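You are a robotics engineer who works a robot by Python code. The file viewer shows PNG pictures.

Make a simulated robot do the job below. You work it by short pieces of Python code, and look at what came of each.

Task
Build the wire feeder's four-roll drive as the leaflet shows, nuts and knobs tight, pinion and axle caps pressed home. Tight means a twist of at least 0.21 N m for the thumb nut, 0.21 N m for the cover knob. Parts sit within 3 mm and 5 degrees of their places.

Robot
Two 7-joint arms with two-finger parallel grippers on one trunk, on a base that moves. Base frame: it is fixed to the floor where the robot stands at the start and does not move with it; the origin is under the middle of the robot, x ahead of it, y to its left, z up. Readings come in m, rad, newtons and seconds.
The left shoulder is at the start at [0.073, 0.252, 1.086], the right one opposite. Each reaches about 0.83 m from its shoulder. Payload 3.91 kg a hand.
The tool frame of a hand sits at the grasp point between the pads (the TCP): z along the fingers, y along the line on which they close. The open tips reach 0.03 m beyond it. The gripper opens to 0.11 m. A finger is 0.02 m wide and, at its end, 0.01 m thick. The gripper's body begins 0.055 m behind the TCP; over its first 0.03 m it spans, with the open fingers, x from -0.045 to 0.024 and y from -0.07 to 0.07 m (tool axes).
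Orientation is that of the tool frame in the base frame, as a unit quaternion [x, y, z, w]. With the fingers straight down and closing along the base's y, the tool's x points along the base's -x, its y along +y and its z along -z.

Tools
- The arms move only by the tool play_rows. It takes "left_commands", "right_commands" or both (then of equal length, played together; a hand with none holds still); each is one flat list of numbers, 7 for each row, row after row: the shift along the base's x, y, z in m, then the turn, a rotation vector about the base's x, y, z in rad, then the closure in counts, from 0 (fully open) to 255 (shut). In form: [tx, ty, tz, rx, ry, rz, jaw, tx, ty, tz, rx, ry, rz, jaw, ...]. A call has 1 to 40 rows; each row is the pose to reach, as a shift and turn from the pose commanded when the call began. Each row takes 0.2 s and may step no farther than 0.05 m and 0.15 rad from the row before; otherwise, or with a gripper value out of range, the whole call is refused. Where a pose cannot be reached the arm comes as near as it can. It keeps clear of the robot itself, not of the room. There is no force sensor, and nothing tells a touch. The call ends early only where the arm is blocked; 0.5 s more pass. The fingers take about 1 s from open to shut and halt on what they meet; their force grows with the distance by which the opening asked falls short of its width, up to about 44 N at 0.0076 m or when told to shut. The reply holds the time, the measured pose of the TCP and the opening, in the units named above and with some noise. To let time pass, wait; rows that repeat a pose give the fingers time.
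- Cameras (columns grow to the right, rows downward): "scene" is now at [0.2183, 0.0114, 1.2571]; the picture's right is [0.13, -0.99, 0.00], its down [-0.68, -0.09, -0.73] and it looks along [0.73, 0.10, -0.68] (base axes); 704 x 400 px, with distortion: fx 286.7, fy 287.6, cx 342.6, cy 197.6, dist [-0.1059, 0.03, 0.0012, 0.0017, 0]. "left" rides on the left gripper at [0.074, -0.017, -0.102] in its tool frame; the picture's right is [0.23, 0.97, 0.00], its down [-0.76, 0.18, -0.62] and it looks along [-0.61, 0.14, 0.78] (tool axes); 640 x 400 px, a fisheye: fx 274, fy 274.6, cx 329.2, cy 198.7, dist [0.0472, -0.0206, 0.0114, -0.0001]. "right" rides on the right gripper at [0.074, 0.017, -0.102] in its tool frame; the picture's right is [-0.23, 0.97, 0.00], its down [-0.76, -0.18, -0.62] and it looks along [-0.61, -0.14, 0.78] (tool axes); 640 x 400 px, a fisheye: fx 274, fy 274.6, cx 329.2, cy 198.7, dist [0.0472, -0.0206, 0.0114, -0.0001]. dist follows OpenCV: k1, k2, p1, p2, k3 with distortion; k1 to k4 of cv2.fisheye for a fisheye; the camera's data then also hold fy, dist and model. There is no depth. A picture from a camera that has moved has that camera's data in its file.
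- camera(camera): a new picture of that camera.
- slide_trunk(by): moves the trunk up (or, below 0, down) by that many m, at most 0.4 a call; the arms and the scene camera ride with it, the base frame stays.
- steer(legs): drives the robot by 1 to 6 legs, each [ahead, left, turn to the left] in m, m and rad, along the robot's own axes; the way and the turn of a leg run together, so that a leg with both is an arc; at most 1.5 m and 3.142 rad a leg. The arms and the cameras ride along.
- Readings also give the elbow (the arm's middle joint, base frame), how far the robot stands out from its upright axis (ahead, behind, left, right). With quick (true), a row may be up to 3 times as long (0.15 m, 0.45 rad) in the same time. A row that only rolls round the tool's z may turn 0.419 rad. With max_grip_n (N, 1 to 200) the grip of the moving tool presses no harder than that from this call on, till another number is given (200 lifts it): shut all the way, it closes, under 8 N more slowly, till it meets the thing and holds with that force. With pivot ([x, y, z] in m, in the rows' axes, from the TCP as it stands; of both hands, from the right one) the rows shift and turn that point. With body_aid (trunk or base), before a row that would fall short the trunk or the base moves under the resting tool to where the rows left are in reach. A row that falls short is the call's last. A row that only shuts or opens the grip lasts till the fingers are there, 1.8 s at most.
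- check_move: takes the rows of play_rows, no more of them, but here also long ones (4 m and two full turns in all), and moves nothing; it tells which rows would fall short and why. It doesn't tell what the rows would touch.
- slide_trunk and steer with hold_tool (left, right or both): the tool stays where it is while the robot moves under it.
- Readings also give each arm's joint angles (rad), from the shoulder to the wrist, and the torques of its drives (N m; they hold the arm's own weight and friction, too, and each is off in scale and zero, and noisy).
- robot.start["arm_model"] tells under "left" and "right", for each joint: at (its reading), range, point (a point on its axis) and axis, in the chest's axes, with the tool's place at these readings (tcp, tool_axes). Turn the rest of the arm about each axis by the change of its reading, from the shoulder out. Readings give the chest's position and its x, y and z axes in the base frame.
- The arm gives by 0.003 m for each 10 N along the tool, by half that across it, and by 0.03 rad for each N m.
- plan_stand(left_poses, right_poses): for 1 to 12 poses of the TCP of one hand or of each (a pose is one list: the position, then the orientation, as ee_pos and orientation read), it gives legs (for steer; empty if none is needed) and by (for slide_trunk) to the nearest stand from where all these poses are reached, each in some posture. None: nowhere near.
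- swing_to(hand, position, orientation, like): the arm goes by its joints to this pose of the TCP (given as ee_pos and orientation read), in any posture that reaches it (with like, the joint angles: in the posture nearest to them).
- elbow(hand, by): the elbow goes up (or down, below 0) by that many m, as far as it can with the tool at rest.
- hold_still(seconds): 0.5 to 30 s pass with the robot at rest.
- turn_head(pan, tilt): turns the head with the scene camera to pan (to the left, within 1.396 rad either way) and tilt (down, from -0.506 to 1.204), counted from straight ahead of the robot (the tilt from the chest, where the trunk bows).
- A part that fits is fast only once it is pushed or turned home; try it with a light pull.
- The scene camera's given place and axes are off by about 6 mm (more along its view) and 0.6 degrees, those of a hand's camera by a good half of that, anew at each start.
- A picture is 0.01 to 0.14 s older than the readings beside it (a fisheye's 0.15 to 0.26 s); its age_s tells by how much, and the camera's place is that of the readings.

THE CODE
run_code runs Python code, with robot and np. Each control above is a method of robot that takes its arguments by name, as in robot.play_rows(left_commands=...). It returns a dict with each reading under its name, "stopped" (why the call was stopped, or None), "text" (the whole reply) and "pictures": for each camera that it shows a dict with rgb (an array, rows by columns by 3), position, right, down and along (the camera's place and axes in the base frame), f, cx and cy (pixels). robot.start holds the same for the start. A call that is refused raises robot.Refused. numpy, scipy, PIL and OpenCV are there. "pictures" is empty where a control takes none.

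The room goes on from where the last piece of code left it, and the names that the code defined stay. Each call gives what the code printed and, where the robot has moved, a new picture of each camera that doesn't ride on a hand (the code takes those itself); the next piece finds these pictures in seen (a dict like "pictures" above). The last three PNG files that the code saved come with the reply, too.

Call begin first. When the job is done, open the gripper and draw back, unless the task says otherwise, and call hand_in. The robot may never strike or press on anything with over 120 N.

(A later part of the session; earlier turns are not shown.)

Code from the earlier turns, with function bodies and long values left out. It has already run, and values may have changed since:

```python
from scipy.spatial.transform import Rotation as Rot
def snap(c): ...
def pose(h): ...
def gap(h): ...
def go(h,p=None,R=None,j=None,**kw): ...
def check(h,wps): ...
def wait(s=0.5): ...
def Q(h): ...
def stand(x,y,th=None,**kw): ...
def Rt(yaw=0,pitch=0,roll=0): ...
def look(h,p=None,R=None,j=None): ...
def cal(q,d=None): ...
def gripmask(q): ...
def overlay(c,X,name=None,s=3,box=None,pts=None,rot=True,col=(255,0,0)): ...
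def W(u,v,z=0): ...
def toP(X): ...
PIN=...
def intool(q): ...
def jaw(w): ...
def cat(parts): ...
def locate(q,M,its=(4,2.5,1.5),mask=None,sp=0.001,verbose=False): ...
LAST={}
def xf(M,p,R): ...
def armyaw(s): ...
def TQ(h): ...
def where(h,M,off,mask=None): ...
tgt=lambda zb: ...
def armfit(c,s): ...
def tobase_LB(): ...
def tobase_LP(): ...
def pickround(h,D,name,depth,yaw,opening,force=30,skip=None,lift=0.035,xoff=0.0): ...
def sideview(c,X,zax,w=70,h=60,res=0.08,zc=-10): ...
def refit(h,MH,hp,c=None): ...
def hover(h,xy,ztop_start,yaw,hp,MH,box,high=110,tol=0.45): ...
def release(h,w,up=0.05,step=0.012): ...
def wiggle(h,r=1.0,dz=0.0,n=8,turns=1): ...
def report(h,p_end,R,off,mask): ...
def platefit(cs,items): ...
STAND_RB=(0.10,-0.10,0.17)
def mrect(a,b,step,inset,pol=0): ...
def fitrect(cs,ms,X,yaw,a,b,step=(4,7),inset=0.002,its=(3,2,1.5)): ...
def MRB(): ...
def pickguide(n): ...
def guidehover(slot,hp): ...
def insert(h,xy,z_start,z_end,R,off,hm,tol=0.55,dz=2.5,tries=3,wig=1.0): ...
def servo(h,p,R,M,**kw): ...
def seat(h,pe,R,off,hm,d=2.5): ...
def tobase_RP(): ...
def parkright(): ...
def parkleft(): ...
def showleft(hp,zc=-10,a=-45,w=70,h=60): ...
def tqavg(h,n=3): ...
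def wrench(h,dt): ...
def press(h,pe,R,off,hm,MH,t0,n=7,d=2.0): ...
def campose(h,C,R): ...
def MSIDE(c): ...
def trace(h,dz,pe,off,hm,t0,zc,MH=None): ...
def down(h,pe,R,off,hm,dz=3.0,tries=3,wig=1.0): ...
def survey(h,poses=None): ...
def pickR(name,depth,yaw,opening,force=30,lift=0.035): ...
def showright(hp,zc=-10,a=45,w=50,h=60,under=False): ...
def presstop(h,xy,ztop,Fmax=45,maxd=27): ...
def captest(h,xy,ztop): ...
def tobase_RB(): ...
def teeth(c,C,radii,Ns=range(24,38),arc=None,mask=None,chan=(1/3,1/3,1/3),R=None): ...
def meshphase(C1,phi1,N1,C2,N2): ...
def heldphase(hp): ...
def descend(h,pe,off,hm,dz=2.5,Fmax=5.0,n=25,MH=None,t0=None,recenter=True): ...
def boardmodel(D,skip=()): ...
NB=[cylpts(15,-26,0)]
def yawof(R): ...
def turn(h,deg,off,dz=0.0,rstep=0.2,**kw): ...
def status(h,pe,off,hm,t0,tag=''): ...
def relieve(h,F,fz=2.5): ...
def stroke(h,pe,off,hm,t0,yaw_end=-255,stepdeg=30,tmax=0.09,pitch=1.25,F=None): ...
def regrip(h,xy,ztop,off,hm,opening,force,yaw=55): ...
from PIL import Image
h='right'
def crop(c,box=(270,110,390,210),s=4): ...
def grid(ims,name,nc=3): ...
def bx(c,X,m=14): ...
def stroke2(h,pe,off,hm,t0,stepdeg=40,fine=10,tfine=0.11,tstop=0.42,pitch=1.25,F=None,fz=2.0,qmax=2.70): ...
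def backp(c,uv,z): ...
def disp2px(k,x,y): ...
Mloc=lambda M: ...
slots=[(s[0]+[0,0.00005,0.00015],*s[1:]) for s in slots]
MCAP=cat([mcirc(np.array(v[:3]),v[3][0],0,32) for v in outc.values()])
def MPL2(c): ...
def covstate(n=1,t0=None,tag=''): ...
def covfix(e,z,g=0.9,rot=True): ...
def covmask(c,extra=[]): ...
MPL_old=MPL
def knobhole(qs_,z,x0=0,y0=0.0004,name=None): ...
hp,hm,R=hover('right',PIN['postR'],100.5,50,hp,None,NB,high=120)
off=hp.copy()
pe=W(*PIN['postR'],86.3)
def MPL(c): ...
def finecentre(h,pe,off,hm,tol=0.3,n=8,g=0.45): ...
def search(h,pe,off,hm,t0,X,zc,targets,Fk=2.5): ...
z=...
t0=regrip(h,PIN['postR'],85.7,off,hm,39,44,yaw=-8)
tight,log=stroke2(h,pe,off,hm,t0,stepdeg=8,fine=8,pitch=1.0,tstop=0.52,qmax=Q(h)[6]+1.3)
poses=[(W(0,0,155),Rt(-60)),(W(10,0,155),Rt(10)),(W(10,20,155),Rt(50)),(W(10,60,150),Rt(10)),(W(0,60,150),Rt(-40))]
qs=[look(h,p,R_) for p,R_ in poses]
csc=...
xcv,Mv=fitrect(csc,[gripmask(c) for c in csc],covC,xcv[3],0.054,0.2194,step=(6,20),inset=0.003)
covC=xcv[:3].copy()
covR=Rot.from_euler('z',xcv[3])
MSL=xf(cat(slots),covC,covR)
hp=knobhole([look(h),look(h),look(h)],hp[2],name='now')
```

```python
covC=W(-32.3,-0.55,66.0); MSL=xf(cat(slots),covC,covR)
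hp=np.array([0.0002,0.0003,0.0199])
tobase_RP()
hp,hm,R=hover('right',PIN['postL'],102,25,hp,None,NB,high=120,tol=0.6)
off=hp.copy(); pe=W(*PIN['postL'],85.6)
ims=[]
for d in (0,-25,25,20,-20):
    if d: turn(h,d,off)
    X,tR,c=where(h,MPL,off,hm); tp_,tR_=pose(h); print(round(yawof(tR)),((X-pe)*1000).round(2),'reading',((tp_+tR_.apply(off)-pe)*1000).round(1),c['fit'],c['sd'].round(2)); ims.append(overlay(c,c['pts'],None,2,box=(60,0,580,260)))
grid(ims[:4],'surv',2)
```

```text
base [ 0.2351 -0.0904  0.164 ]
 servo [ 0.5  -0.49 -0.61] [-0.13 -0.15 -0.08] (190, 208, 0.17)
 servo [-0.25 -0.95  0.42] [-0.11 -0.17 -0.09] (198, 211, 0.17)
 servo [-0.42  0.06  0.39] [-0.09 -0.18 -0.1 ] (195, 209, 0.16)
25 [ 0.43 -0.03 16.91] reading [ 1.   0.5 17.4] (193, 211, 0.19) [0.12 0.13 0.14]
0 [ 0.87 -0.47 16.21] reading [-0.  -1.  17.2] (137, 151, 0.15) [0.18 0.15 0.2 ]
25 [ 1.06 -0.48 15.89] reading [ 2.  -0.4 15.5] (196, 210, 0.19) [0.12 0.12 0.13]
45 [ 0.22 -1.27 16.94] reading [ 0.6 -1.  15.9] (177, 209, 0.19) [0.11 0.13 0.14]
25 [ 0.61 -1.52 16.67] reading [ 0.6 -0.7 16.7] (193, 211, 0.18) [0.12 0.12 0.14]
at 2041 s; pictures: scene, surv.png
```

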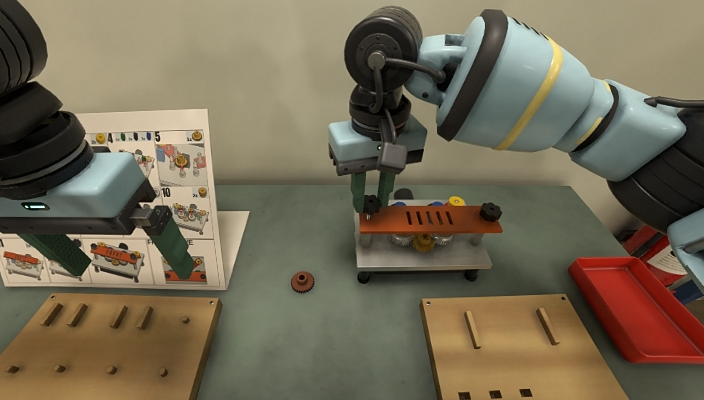

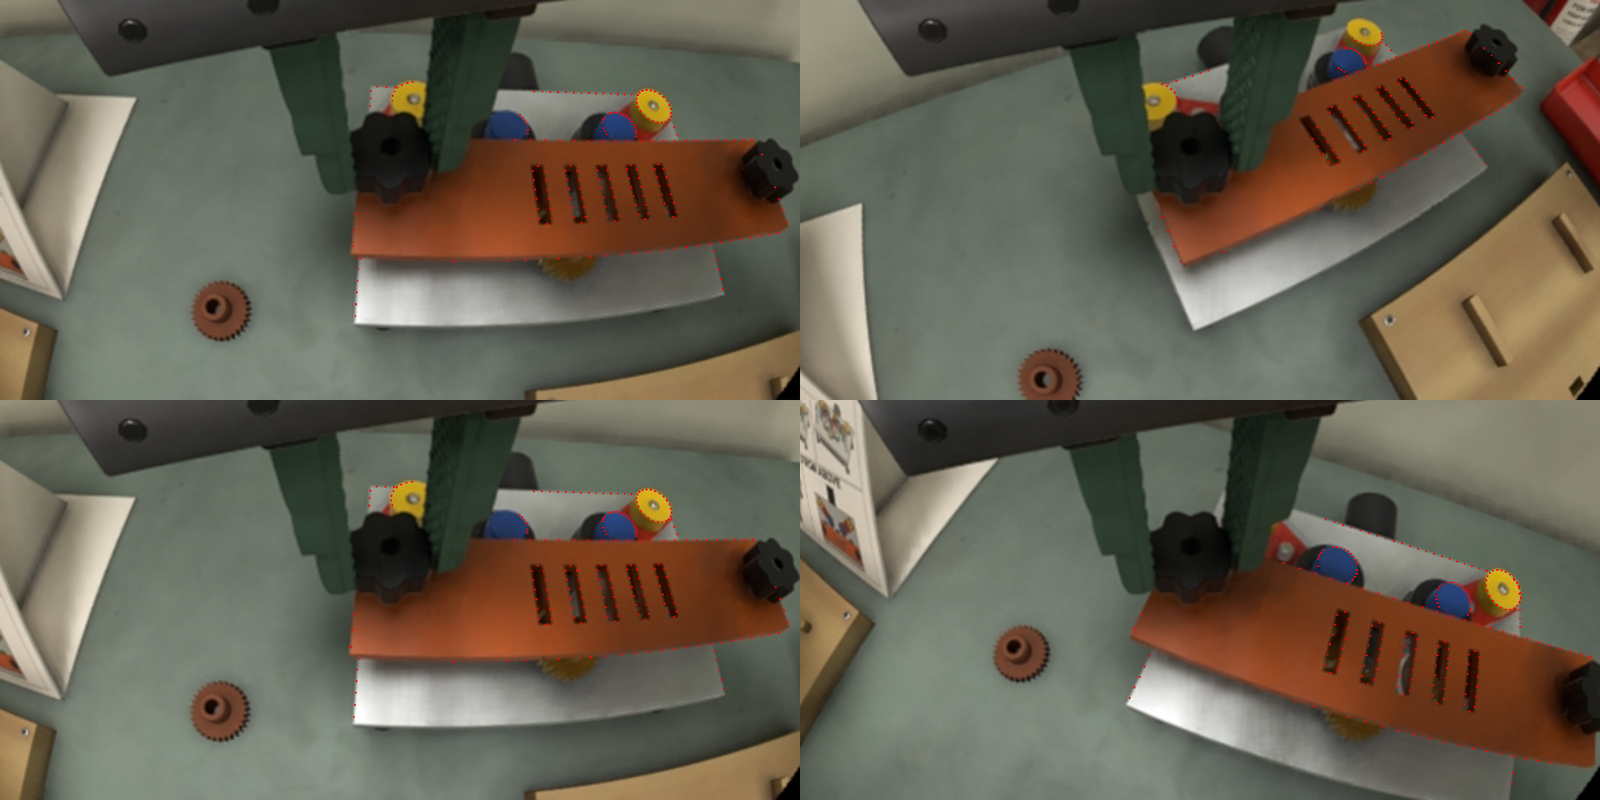

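```python
e=finecentre(h,pe,off,hm,tol=0.45,n=6,g=0.5)
X,F,t0=descend(h,pe,off,hm,dz=1.5,Fmax=3.0)
if (X-pe)[2]>0.010:
    ok,X,F=search(h,pe,off,hm,t0,X,(X-pe)[2]*1000,[(0,0),(0,-0.6),(-0.6,-0.3),(-0.6,0.4),(0,0.7),(0.6,0.3),(0.6,-0.4)]); print('found',ok)
    if ok: X,F,t0=descend(h,pe,off,hm,dz=1.5,Fmax=3.0,t0=t0,recenter=False)
overlay(LAST[h],None,'now',3);
```

```text
fine [ 0.57 -1.4  16.66]
 fine [ 0.36 -0.37 16.59]
 fine [ 0.38 -0.44 16.59]
 fine [ 0.15  0.6  15.56]
 fine [ 0.17  0.53 15.59]
 fine [ 0.39 -0.47 16.5 ]
-1.5 hand [ 0.36 -0.46 15.44]  F [ 0.2  0.4 -0.  -0.1  0.   0. ]
-3.0 hand [ 0.31 -0.46 13.38]  F [ 0.3  0.1 -0.1 -0.   0.   0. ]
-4.5 hand [ 0.18 -0.34 12.66]  F [ 0.   1.3  0.8 -0.1  0.1  0. ]
-6.0 hand [ 0.09 -0.25 10.35]  F [ 0.1  1.1 -0.4 -0.1  0.1 -0. ]
-7.5 hand [ 0.29 -0.04  9.67]  F [-2.3  0.2  0.8 -0.   0.1  0. ]
-9.0 hand [ 0.18 -0.23  7.61]  F [-0.5 -0.9 -0.1  0.2  0.   0. ]
-10.5 hand [ 0.16 -0.12  6.52]  F [ 0.3  0.4 -0.1 -0.1  0.   0. ]
-12.0 hand [-0.17  0.59  5.42]  F [ 0.5  1.1  0.3 -0.3  0.1 -0. ]
-13.5 hand [-0.45  0.09  3.23]  F [-2.  -0.5  0.1 -0.1  0.2  0. ]
-15.0 hand [-0.41  0.07  3.17]  F [-2.4 -1.2  4.   0.   0.1  0. ]
at 2066 s; pictures: scene, now.png
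```

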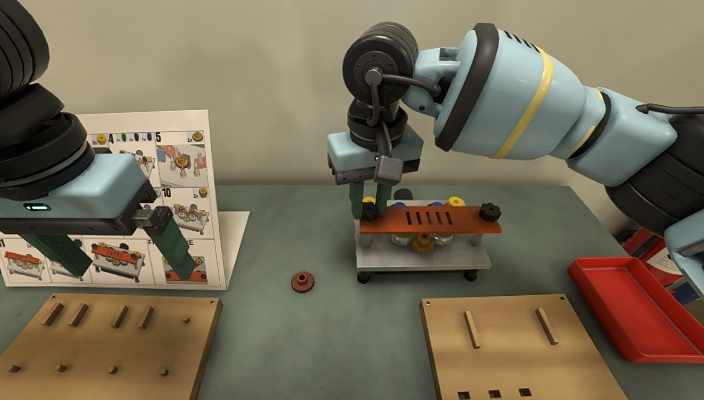

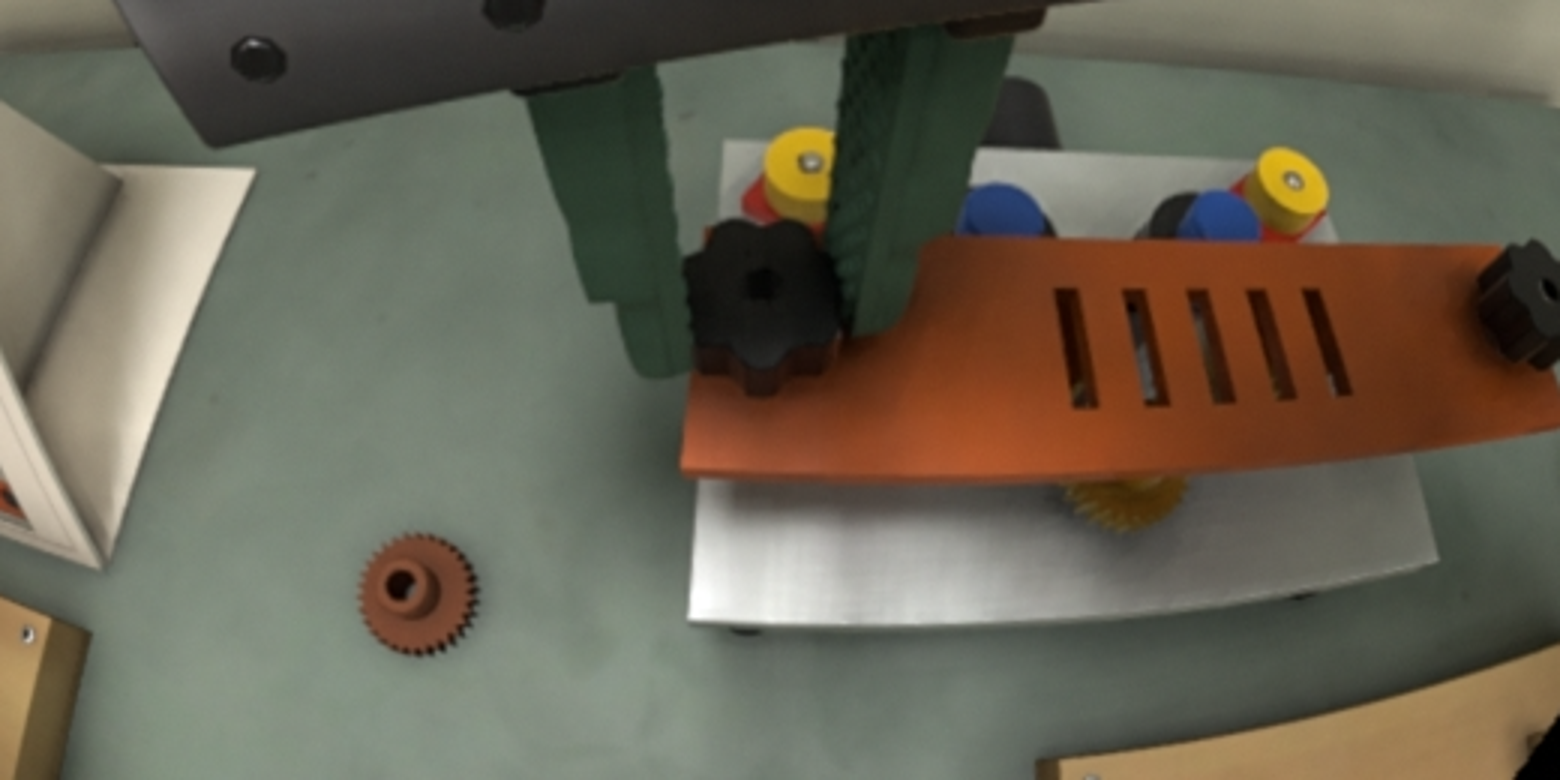

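```python
c=LAST[h]
def d2p(x,y,s=3): return np.array([580-x/s-0.5,260-y/s-0.5])
for p_ in [(103,568),(255,170),(120,178)]: 
    B=backp(c,d2p(*p_),0.845); print(B.round(3),'dist',np.linalg.norm((B-pe)[:2]).round(3))
s_=snap('scene'); print(s_['position'])
for uv in [(222,289),(250,212)]: print(backp(s_,np.array(uv),0.845).round(3))
# top right corner of the leaflet: where its ray crosses a few heights
for z_ in (1.05,1.1,1.15): print(backp(s_,np.array([207,110]),z_).round(3))
print(pe)
```

```text
[0.644 0.177 0.845] dist 0.248
[0.831 0.208 0.845] dist 0.275
[0.809 0.291 0.845] dist 0.349
[ 0.4379 -0.0577  1.2942]
[0.647 0.191 0.845]
[0.833 0.215 0.845]
[0.899 0.287 1.05 ]
[0.805 0.217 1.1  ]
[0.71  0.146 1.15 ]
[ 0.7411 -0.0513  0.9853]
at 2066 s; pictures: none, as the robot has not moved
```

```python
tight,log=stroke2(h,pe,off,hm,t0,stepdeg=30,pitch=1.0,F=F,fz=2.5); z=log[-1][3]; print('first stroke',tight,z)
for s in range(2):
    if tight: break
    t0=regrip(h,PIN['postL'],85.6+z,off,hm,39,44,yaw=35)
    tight,log=stroke2(h,pe,off,hm,t0,stepdeg=36,fine=12,pitch=1.0,tstop=0.52); z=log[-1][3]
    print('stroke',s,tight,z)
grid([crop(l[4]) for l in log[-12:]],'tight',4)
```

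```text
first 0.033 yaw cmd -5.0 real -4.8 err [-0.56  0.41  3.26] F [-2.8 -1.4  3.8] t7 0.023 q7 -1.616 gap 0.0274 (88, 95, 0.12)
first 0.033 yaw cmd -35.0 real -35.0 err [-0.14 -0.12  2.16] F [-2.7 -1.1  3.7] t7 0.033 q7 -1.087 gap 0.0274 (66, 68, 0.13)
first 0.023 yaw cmd -65.0 real -65.1 err [-0.28  0.21  2.68] F [-0.9 -0.6  2.5] t7 0.023 q7 -0.564 gap 0.0274 (55, 61, 0.14)
first 0.063 yaw cmd -95.0 real -95.0 err [-0.06  0.15  2.17] F [-3.4 -4.8  4.1] t7 0.008 q7 -0.042 gap 0.0274 (85, 97, 0.2)
first 0.053 yaw cmd -125.0 real -124.8 err [-0.09 -0.03  2.05] F [-3.3 -3.5  4.9] t7 0.018 q7 0.48 gap 0.0274 (148, 170, 0.18)
first 0.023 yaw cmd -155.0 real -154.9 err [0.12 0.27 2.41] F [-3.8  0.7  2.2] t7 0.033 q7 1.002 gap 0.0274 (193, 228, 0.2)
first 0.043 yaw cmd 175.0 real 175.1 err [0.01 0.06 2.19] F [-1.5  1.3  2.7] t7 0.028 q7 1.527 gap 0.0274 (111, 151, 0.33)
first 0.053 yaw cmd 145.0 real 144.9 err [-0.03 -0.29  2.08] F [-1.2  3.2  0.9] t7 0.023 q7 2.054 gap 0.0274 (80, 107, 0.34)
first 0.033 yaw cmd 115.0 real 115.1 err [-0.05 -0.34  2.43] F [-1.8  3.6  1.9] t7 0.023 q7 2.571 gap 0.0274 (104, 129, 0.24)
first 0.043 yaw cmd 107.6 real 107.6 err [-0.05 -0.37  2.46] F [-0.7  3.3  2.9] t7 0.043 q7 2.7 gap 0.0274 (112, 132, 0.24)
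first stroke False 2.463976538023882
 servo [1.8  0.89 2.01] [-0.17  0.12 -0.11] (200, 213, 0.19)
 servo [-0.25  0.56 -0.13] [-0.15  0.16  0.02] (205, 216, 0.18)
 servo [ 0.07 -0.55 -0.07] [-0.14  0.14 -0.02] (198, 217, 0.18)
 servo [ 0.01 -0.46 -0.07] [-0.14  0.14 -0.01] (202, 218, 0.19)
first 0.047 yaw cmd -1.0 real -1.2 err [0.29 0.11 2.13] F [-0.3 -0.7 -0.2] t7 -0.033 q7 -1.681 gap 0.0278 (108, 124, 0.13)
first 0.047 yaw cmd -37.0 real -37.1 err [ 0.26 -0.63  1.51] F [-1.4 -0.9 -0.3] t7 -0.038 q7 -1.051 gap 0.0278 (69, 71, 0.1)
first 0.067 yaw cmd -73.0 real -73.2 err [-0.04 -0.28  2.09] F [-3.4 -3.9  2.5] t7 0.027 q7 -0.424 gap 0.0278 (54, 58, 0.15)
first 0.057 yaw cmd -109.0 real -108.9 err [-0.53 -0.6   1.41] F [-3.8 -1.7  4.1] t7 0.022 q7 0.199 gap 0.0278 (95, 113, 0.2)
first 0.047 yaw cmd -145.0 real -144.9 err [-0.53 -0.14  1.67] F [-4.3 -2.   2.4] t7 0.017 q7 0.829 gap 0.0278 (189, 225, 0.18)
first -0.033 yaw cmd 179.0 real 179.1 err [-0.53  0.12  1.6 ] F [-2.5  1.9 -5. ] t7 -0.018 q7 1.459 gap 0.0278 (127, 158, 0.27)
first 0.047 yaw cmd 143.0 real 142.8 err [-0.48  0.05  1.59] F [-2.8  2.9 -1.1] t7 0.022 q7 2.089 gap 0.0278 (78, 106, 0.3)
first 0.037 yaw cmd 108.0 real 107.9 err [-0.31  0.22  1.76] F [-0.3  3.4  0.7] t7 0.027 q7 2.695 gap 0.0278 (111, 133, 0.24)
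stroke 0 False 1.760826824711681
 servo [1.86 1.08 2.44] [-0.12  0.12  0.07] (195, 213, 0.19)
 servo [ 0.35 -0.01  0.24] [-0.12  0.08  0.13] (200, 214, 0.18)
first 0.050 yaw cmd -1.0 real -1.2 err [-0.34  0.24  1.31] F [-0.2 -3.6 -0.1] t7 0.000 q7 -1.676 gap 0.0272 (112, 124, 0.13)
first 0.040 yaw cmd -37.0 real -37.2 err [-0.16 -0.16  0.37] F [-0.5 -0.5  2.3] t7 -0.025 q7 -1.047 gap 0.0272 (63, 66, 0.1)
first 0.060 yaw cmd -73.0 real -73.2 err [-0.26  0.13  0.86] F [-0.9 -0.4 -0.2] t7 -0.020 q7 -0.422 gap 0.0272 (56, 58, 0.11)
first 0.030 yaw cmd -109.0 real -109.0 err [-0.29  0.02  0.39] F [-0.8 -3.9  3.5] t7 0.040 q7 0.208 gap 0.0272 (90, 110, 0.2)
first 0.040 yaw cmd -145.0 real -144.9 err [-0.15  0.14  0.44] F [-4.1 -2.2  3.9] t7 0.010 q7 0.831 gap 0.0272 (183, 212, 0.19)
first 0.050 yaw cmd 179.0 real 178.9 err [0.01 0.1  0.53] F [-3.1 -0.5  4.6] t7 0.035 q7 1.459 gap 0.0272 (124, 156, 0.3)
first 0.040 yaw cmd 143.0 real 143.0 err [ 0.12 -0.18  0.5 ] F [-1.4  0.7  4.6] t7 0.005 q7 2.08 gap 0.0272 (88, 109, 0.31)
first 0.030 yaw cmd 107.5 real 107.2 err [-0.06 -0.2   0.67] F [-1.6  1.9 -2.5] t7 0.015 q7 2.702 gap 0.0272 (109, 135, 0.3)
stroke 1 False 0.6657991706360278
at 2146 s; pictures: scene, tight.png
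```

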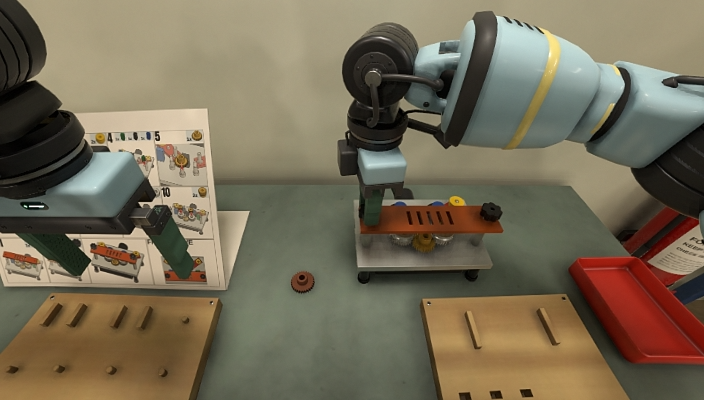

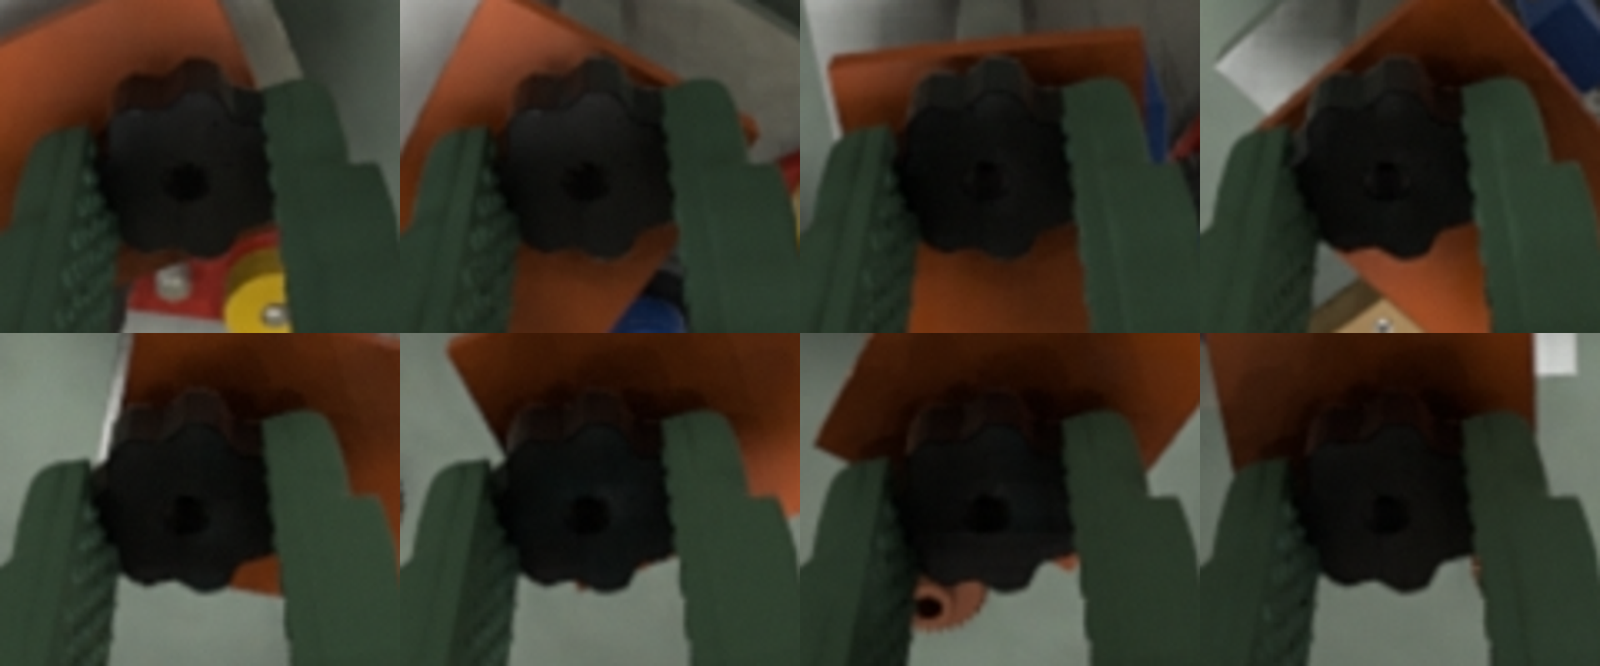

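```python
for s in range(2):
    t0=regrip(h,PIN['postL'],85.6+max(z-0.3,0),off,hm,39,44,yaw=35)
    tight,log=stroke2(h,pe,off,hm,t0,stepdeg=30 if s==0 else 9,fine=12 if s==0 else 9,pitch=1.0,tstop=0.52); z=log[-1][3]
    print('stroke',s,tight,z)
    if tight: break
grid([crop(l[4]) for l in log[-12:]],'tight',4)
```

```text
servo [ 0.94  1.76 -0.74] [-0.15 -0.17  0.13] (201, 214, 0.18)
 servo [ 0.26 -0.03 -0.9 ] [-0.16 -0.16  0.24] (197, 216, 0.17)
 servo [-0.34  0.52  0.25] [-0.17 -0.19  0.22] (201, 220, 0.19)
 servo [-0.09 -0.62  0.15] [-0.16 -0.17  0.2 ] (197, 216, 0.19)
first 0.030 yaw cmd 5.0 real 4.9 err [ 0.41  0.3  -0.24] F [ 3.1 -2.1  0.3] t7 0.035 q7 -1.784 gap 0.0277 (146, 166, 0.16)
first 0.040 yaw cmd -25.0 real -25.2 err [-0.08  1.16  0.39] F [-0.8 -4.  -0.2] t7 0.030 q7 -1.258 gap 0.0277 (34, 44, 0.23)
first 0.020 yaw cmd -55.0 real -55.2 err [ 0.29 -0.65 -0.66] F [ 1.1 -6.2  1.8] t7 0.025 q7 -0.733 gap 0.0277 (57, 59, 0.18)
first 0.040 yaw cmd -85.0 real -85.2 err [-0.09 -0.67 -0.67] F [-3.1 -4.8  1.8] t7 0.040 q7 -0.208 gap 0.0277 (73, 78, 0.21)
first 0.030 yaw cmd -115.0 real -115.1 err [-0.57 -0.7  -1.01] F [-1.3 -4.4  2.3] t7 0.020 q7 0.318 gap 0.0277 (121, 135, 0.19)
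first 0.050 yaw cmd -145.0 real -144.9 err [-0.68 -0.23 -0.68] F [-4.1  0.2  2.2] t7 0.030 q7 0.836 gap 0.0277 (178, 213, 0.18)
first 0.110 yaw cmd -175.0 real -174.8 err [-0.73  0.2  -0.61] F [-4.2  1.2  3.9] t7 0.085 q7 1.358 gap 0.0277 (147, 182, 0.23)
first 0.160 yaw cmd 173.0 real 173.2 err [-0.75  0.22 -0.8 ] F [-1.5  2.   3.7] t7 0.115 q7 1.567 gap 0.0277 (100, 144, 0.28)
first 0.200 yaw cmd 161.0 real 161.1 err [-0.66  0.05 -0.65] F [1.2 5.2 3.7] t7 0.135 q7 1.78 gap 0.0277 (90, 134, 0.36)
first 0.220 yaw cmd 149.0 real 149.2 err [-0.53  0.18 -0.79] F [-4.   0.5  3.7] t7 0.155 q7 1.984 gap 0.0277 (91, 115, 0.35)
first 0.250 yaw cmd 137.0 real 137.1 err [-0.48  0.24 -0.54] F [-1.   4.5  4.2] t7 0.150 q7 2.194 gap 0.0277 (76, 99, 0.26)
first 0.280 yaw cmd 125.0 real 125.1 err [-0.38  0.38 -0.49] F [1.1 4.8 2.5] t7 0.155 q7 2.402 gap 0.0277 (83, 105, 0.24)
first 0.300 yaw cmd 113.0 real 113.2 err [-0.28  0.44 -0.34] F [-1.8  2.3  0.2] t7 0.180 q7 2.608 gap 0.0277 (99, 128, 0.26)
stroke 0 False -0.33756310335464335
 servo [1.52 0.39 0.24] [-0.31  0.15 -0.26] (194, 213, 0.18)
 servo [ 0.71 -0.86  0.18] [-0.31  0.15 -0.18] (204, 215, 0.19)
 servo [-0.44  0.03  0.19] [-0.29  0.13 -0.17] (199, 214, 0.18)
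first 0.320 yaw cmd 26.0 real 26.4 err [ 0.08  0.16 -0.23] F [0.2 0.3 0.2] t7 0.150 q7 -2.152 gap 0.0274 (199, 219, 0.16)
first 0.340 yaw cmd 17.0 real 17.5 err [ 0.02  0.22 -0.27] F [ 0.3 -0.5 -0. ] t7 0.170 q7 -1.997 gap 0.027 (190, 208, 0.19)
first 0.370 yaw cmd 8.0 real 8.7 err [ 0.08  0.16 -0.49] F [2.9 0.2 2.4] t7 0.200 q7 -1.841 gap 0.027 (162, 179, 0.17)
first 0.380 yaw cmd -1.0 real -0.7 err [ 0.08  0.23 -0.43] F [ 0.8 -3.   2.7] t7 0.195 q7 -1.677 gap 0.027 (109, 118, 0.13)
first 0.400 yaw cmd -10.0 real -9.5 err [-0.03  0.27 -0.3 ] F [ 0.4 -0.2  0.2] t7 0.195 q7 -1.524 gap 0.027 (80, 86, 0.1)
first 0.440 yaw cmd -19.0 real -18.4 err [-0.05  0.3  -0.41] F [ 0.9 -2.1  2.5] t7 0.245 q7 -1.368 gap 0.027 (50, 64, 0.17)
first 0.470 yaw cmd -28.0 real -27.4 err [-0.53  1.8   0.13] F [-0.5 -0.8  2.7] t7 0.255 q7 -1.215 gap 0.027 (35, 39, 0.12)
first 0.480 yaw cmd -37.0 real -36.5 err [ 0.11 -0.33 -1.24] F [-0.3 -3.1  3. ] t7 0.245 q7 -1.054 gap 0.027 (60, 66, 0.13)
first 0.520 yaw cmd -46.0 real -45.2 err [-0.05 -0.05 -0.87] F [-1.4 -0.5 -0.1] t7 0.255 q7 -0.902 gap 0.027 (47, 51, 0.22)
first 0.540 yaw cmd -55.0 real -54.0 err [-0.14 -0.03 -0.81] F [-0.5 -2.5  2.1] t7 0.320 q7 -0.745 gap 0.0273 (56, 58, 0.18)
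stroke 1 True -0.8124959706530266
at 2209 s; pictures: scene, tight.png
```

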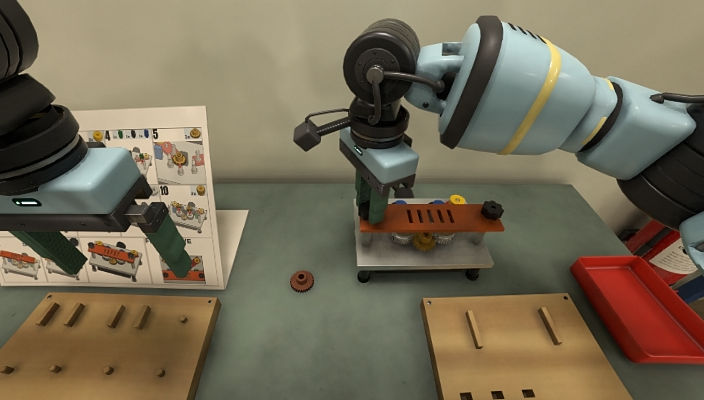

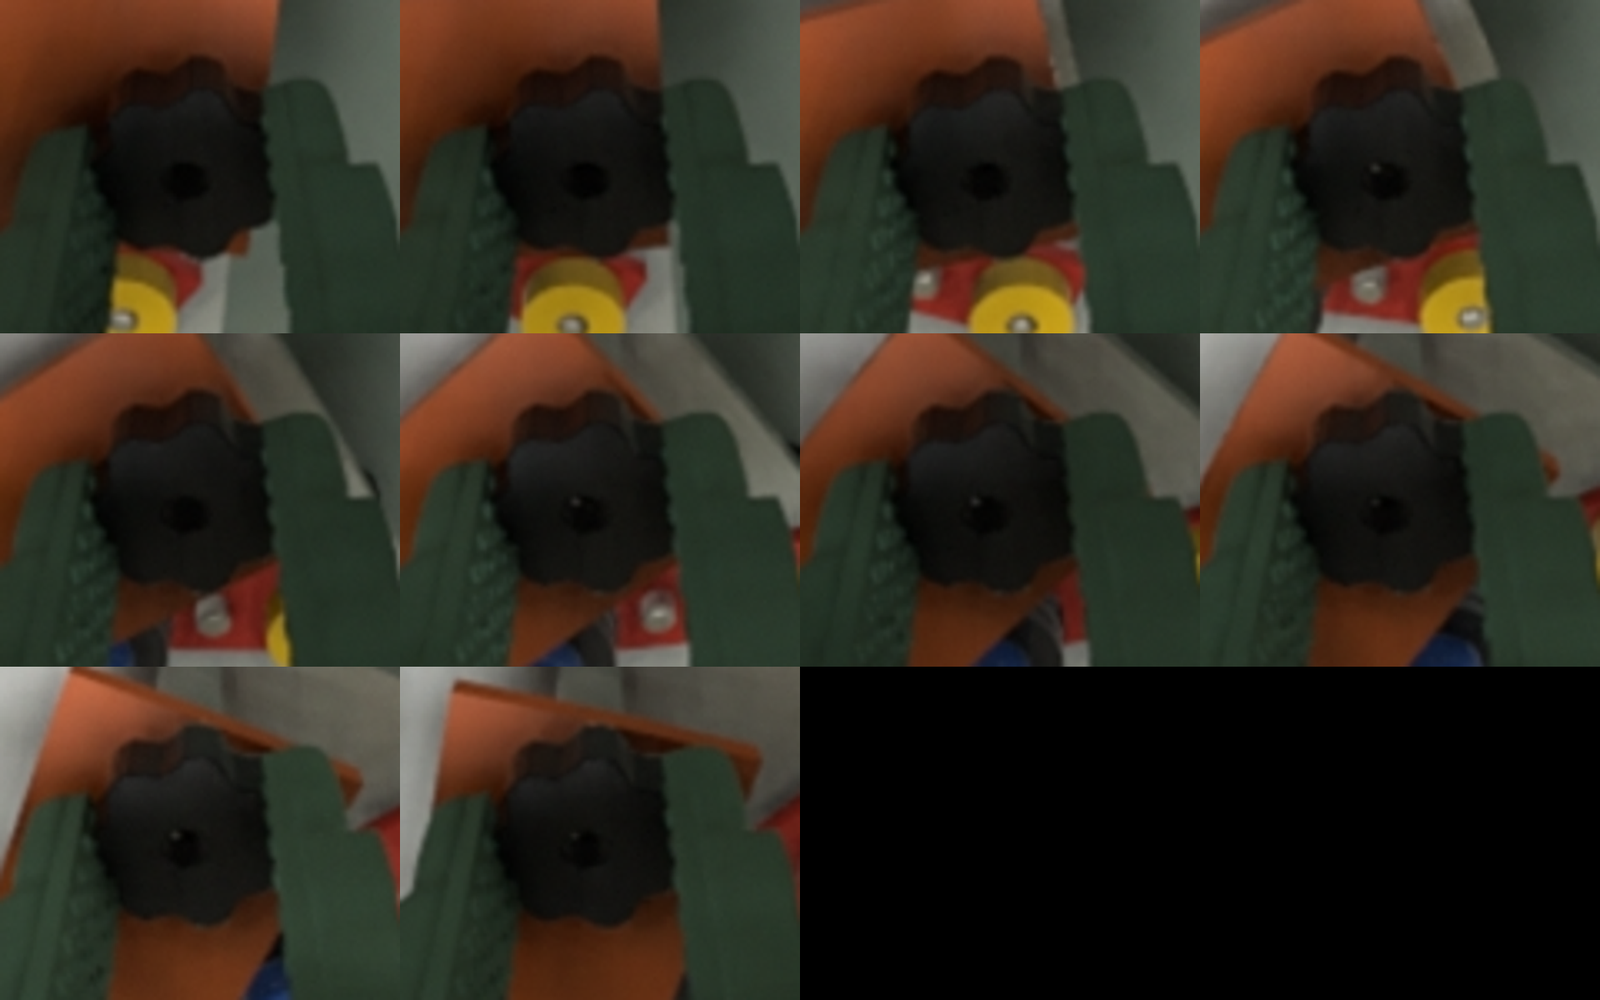

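```python
release(h,40,0.055)
poses=[(W(0,30,160),Rt(-50)),(W(10,60,155),Rt(10)),(W(10,0,160),Rt(50)),(W(10,-60,155),Rt(10)),(W(-40,0,150),Rt(10,28)),(W(-95,0,120),Rt(10,42))]
print(check(h,poses))
qs=[look(h,p,R_,jaw(0.09)) for p,R_ in poses]; csf=[locate(q,MPL,verbose=True) for q in qs]
out,P=platefit(csf[:5],{'knobL':[*PIN['postL'],85.3,[3.2],[1]],'knobR':[*PIN['postR'],85.3,[3.2],[1]],'capL':[18.8,33.6,41.6,[10.9],[0]],'capR':[18.8,-33.7,41.6,[10.9],[0]]})
grid([overlay(c,None,None,2,box=(60,0,580,260)) for c in csf],'surv',2)
```

```text
every row is in reach
fit (274, 300, 0.15) [-0.3 -0.3 -0.8] [-0.01 -0.1   0.05]
fit (279, 306, 0.17) [-0.7 -0.1 -0.8] [ 0.02 -0.07  0.1 ]
fit (264, 295, 0.17) [-1.1 -0.9 -1.2] [ 0.   -0.05 -0.02]
fit (250, 277, 0.17) [-1.4 -0.1  0.3] [ 0.05 -0.08 -0.11]
fit (197, 218, 0.21) [-1.2  0.1 -0.6] [ 0.06 -0.04  0.04]
fit (161, 166, 0.13) [ 0.4 -0.7  0.1] [ 0.04 -0.06 -0.  ]
knobL [ 0.7408 -0.0514  0.9839] d [7.4]
knobR [ 0.7739 -0.2404  0.9842] d [5.9]
capL [ 0.8022 -0.1037  0.9411] d [21.4]
capR [ 0.8136 -0.1702  0.9408] d [21.9]
    knobL [-32.71  95.65  84.28]
    knobR [-32.05 -96.18  84.57]
    capL [18.95 33.73 41.43]
    capR [ 18.96 -33.77  41.15]
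at 2223 s; pictures: scene, surv.png
```

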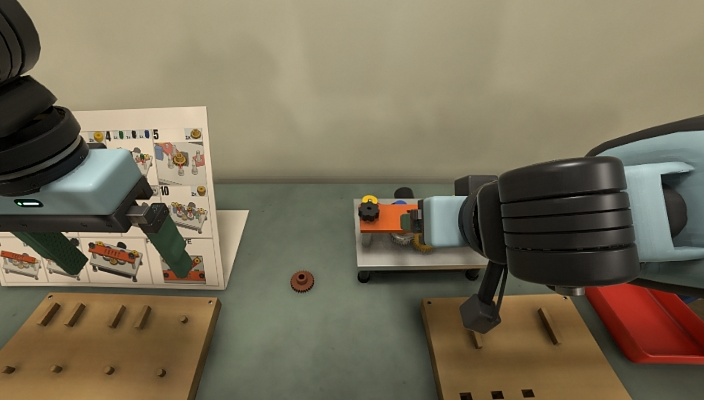

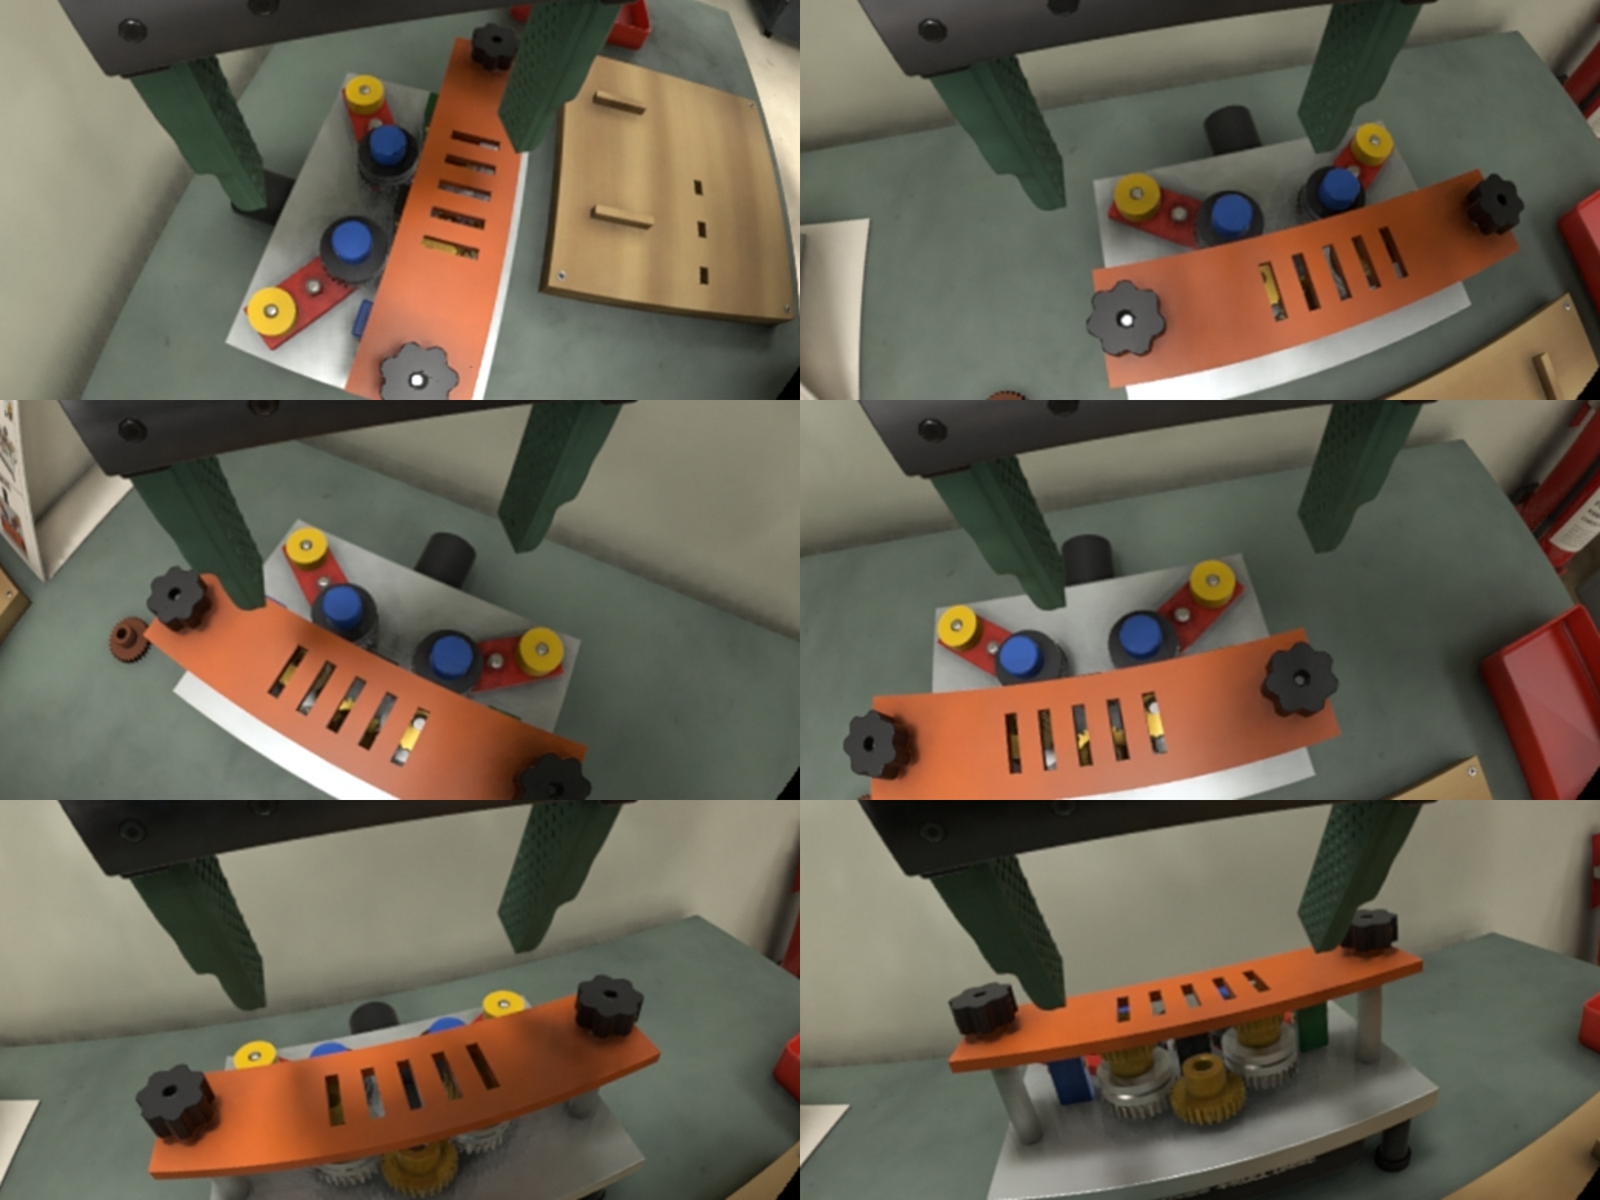

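```python
go(h,W(-95,0,175),Rt(10,20)); go(h,[0.62,-0.32,1.12],Rt(-20),0)
wait(0.5); s_=snap('scene')
a=Image.fromarray(s_['rgb']).crop((0,100,260,310)).resize((1300,1050),Image.LANCZOS); a.save('leaf.png')
b=Image.fromarray(s_['rgb']).crop((330,170,530,300)).resize((1200,780),Image.LANCZOS); b.save('now.png')
print(gap('right'),gap('left'),pose('left')[0],pose('right')[0])
```

```text
0.11 0.1098 [0.5554 0.1824 1.0703] [ 0.6214 -0.3197  1.1206]
at 2225 s; pictures: scene, leaf.png, now.png
```

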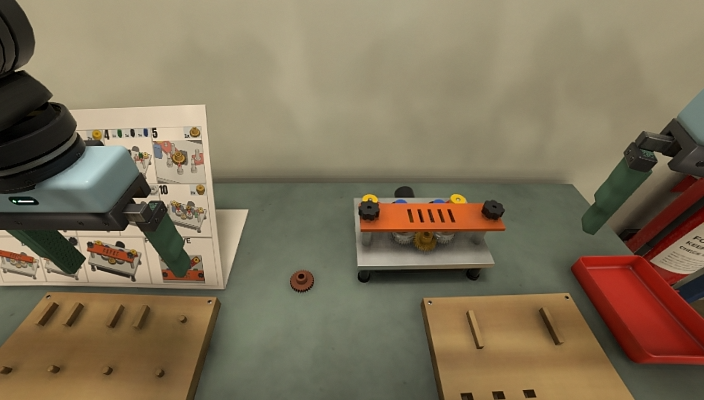

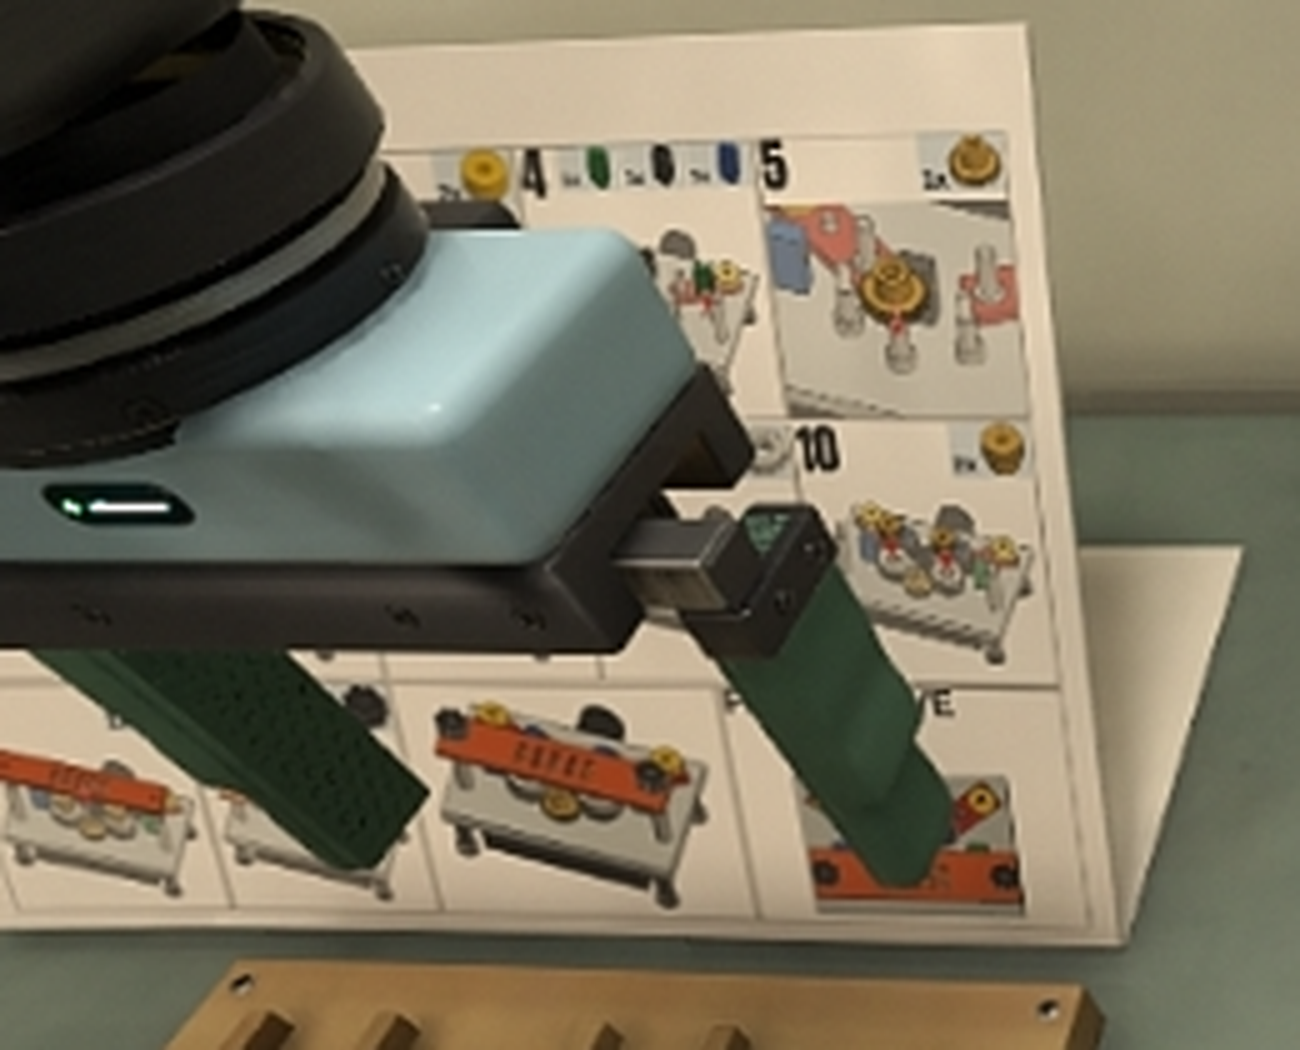

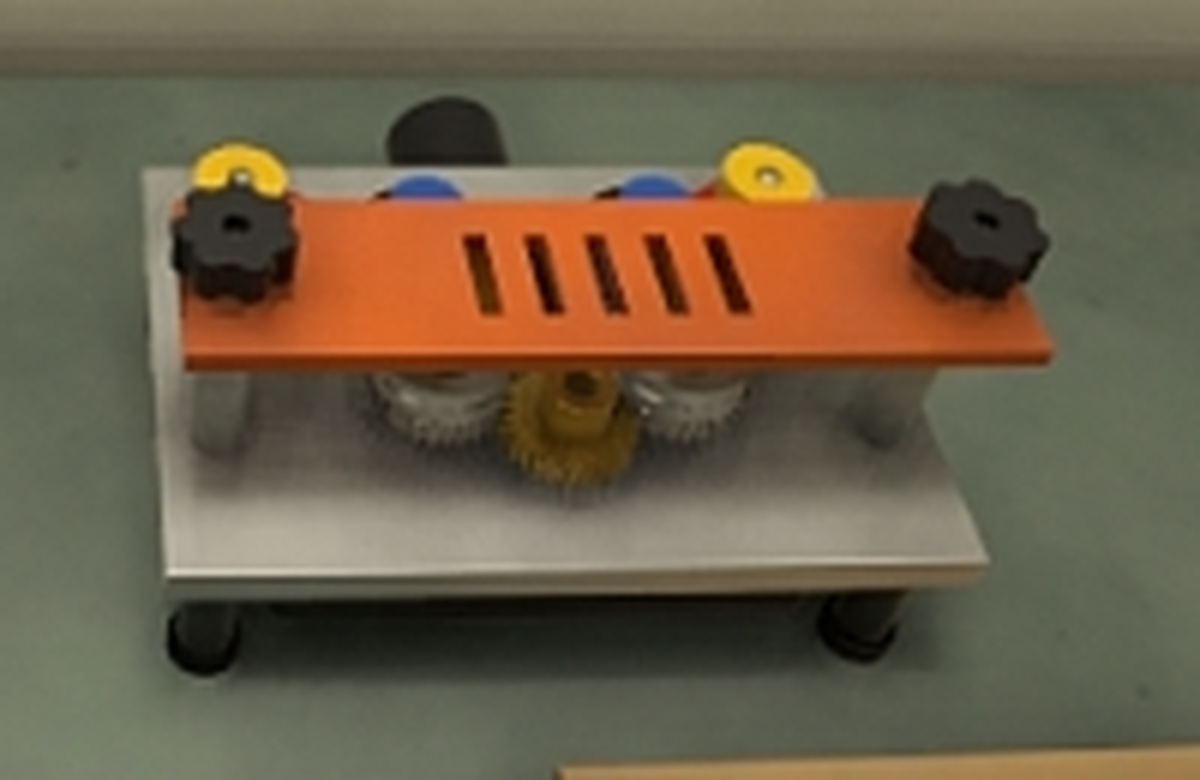

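```python
stand(*STAND_RB); wait(2.0)
s_=snap('scene'); Image.fromarray(s_['rgb']).resize((1408,800),Image.LANCZOS).save('now.png')
print(gap('right'),gap('left'),pose('left')[0],pose('right')[0])
```

```text
base [ 0.097  -0.1015  0.165 ]
0.11 0.1098 [0.4196 0.1716 1.0712] [ 0.4849 -0.3311  1.12  ]
at 2229 s; pictures: scene, now.png
```

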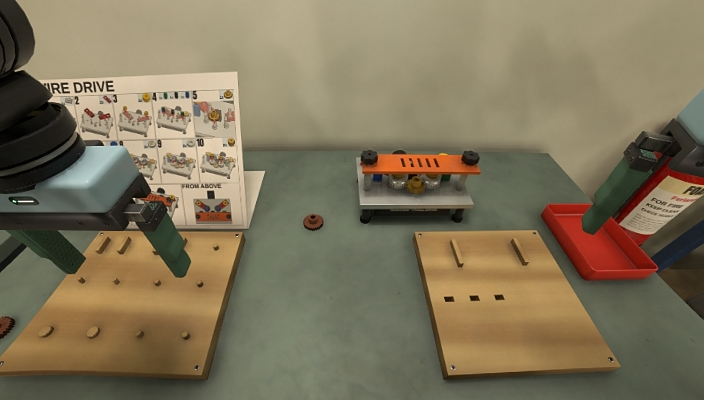

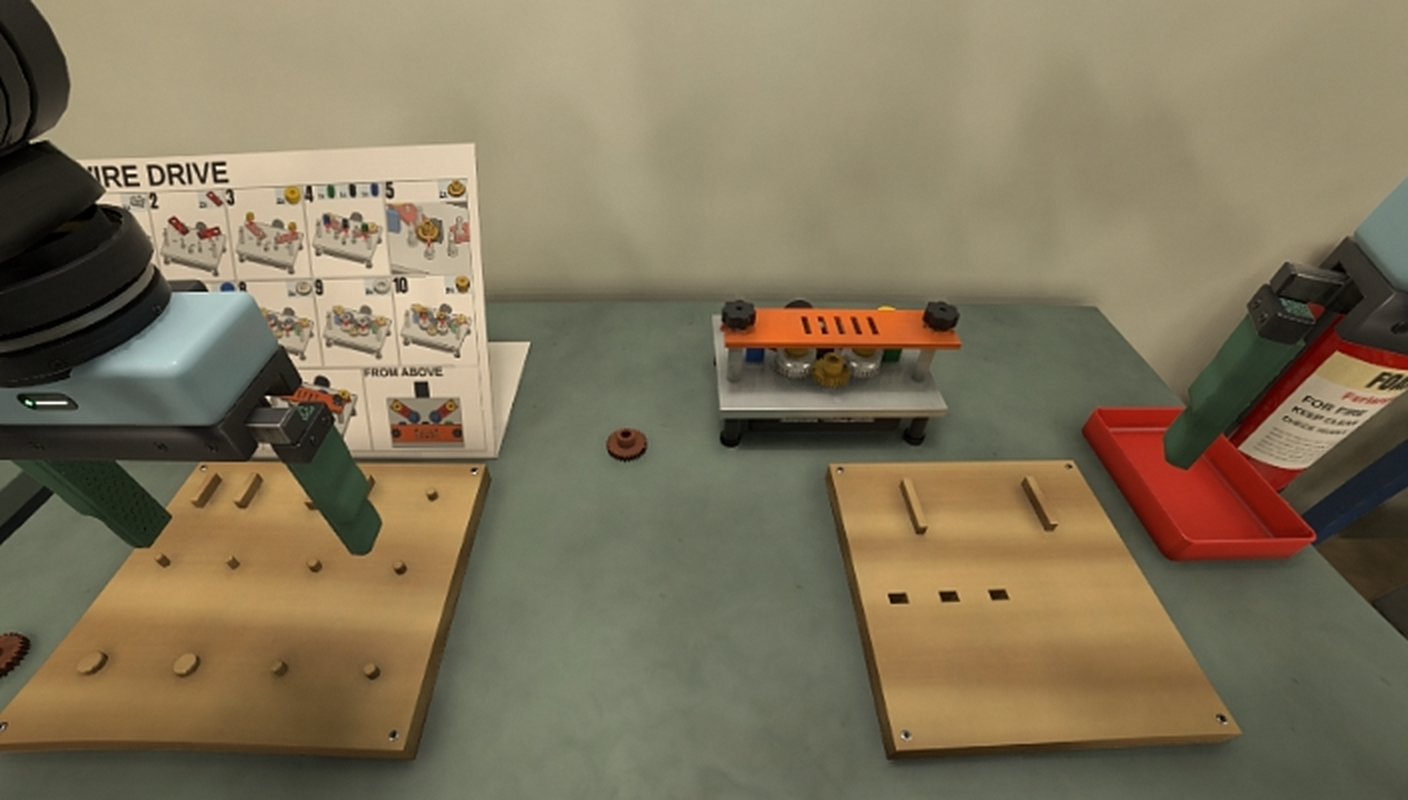

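Request:
hand_in()

```text
Handed in.
```

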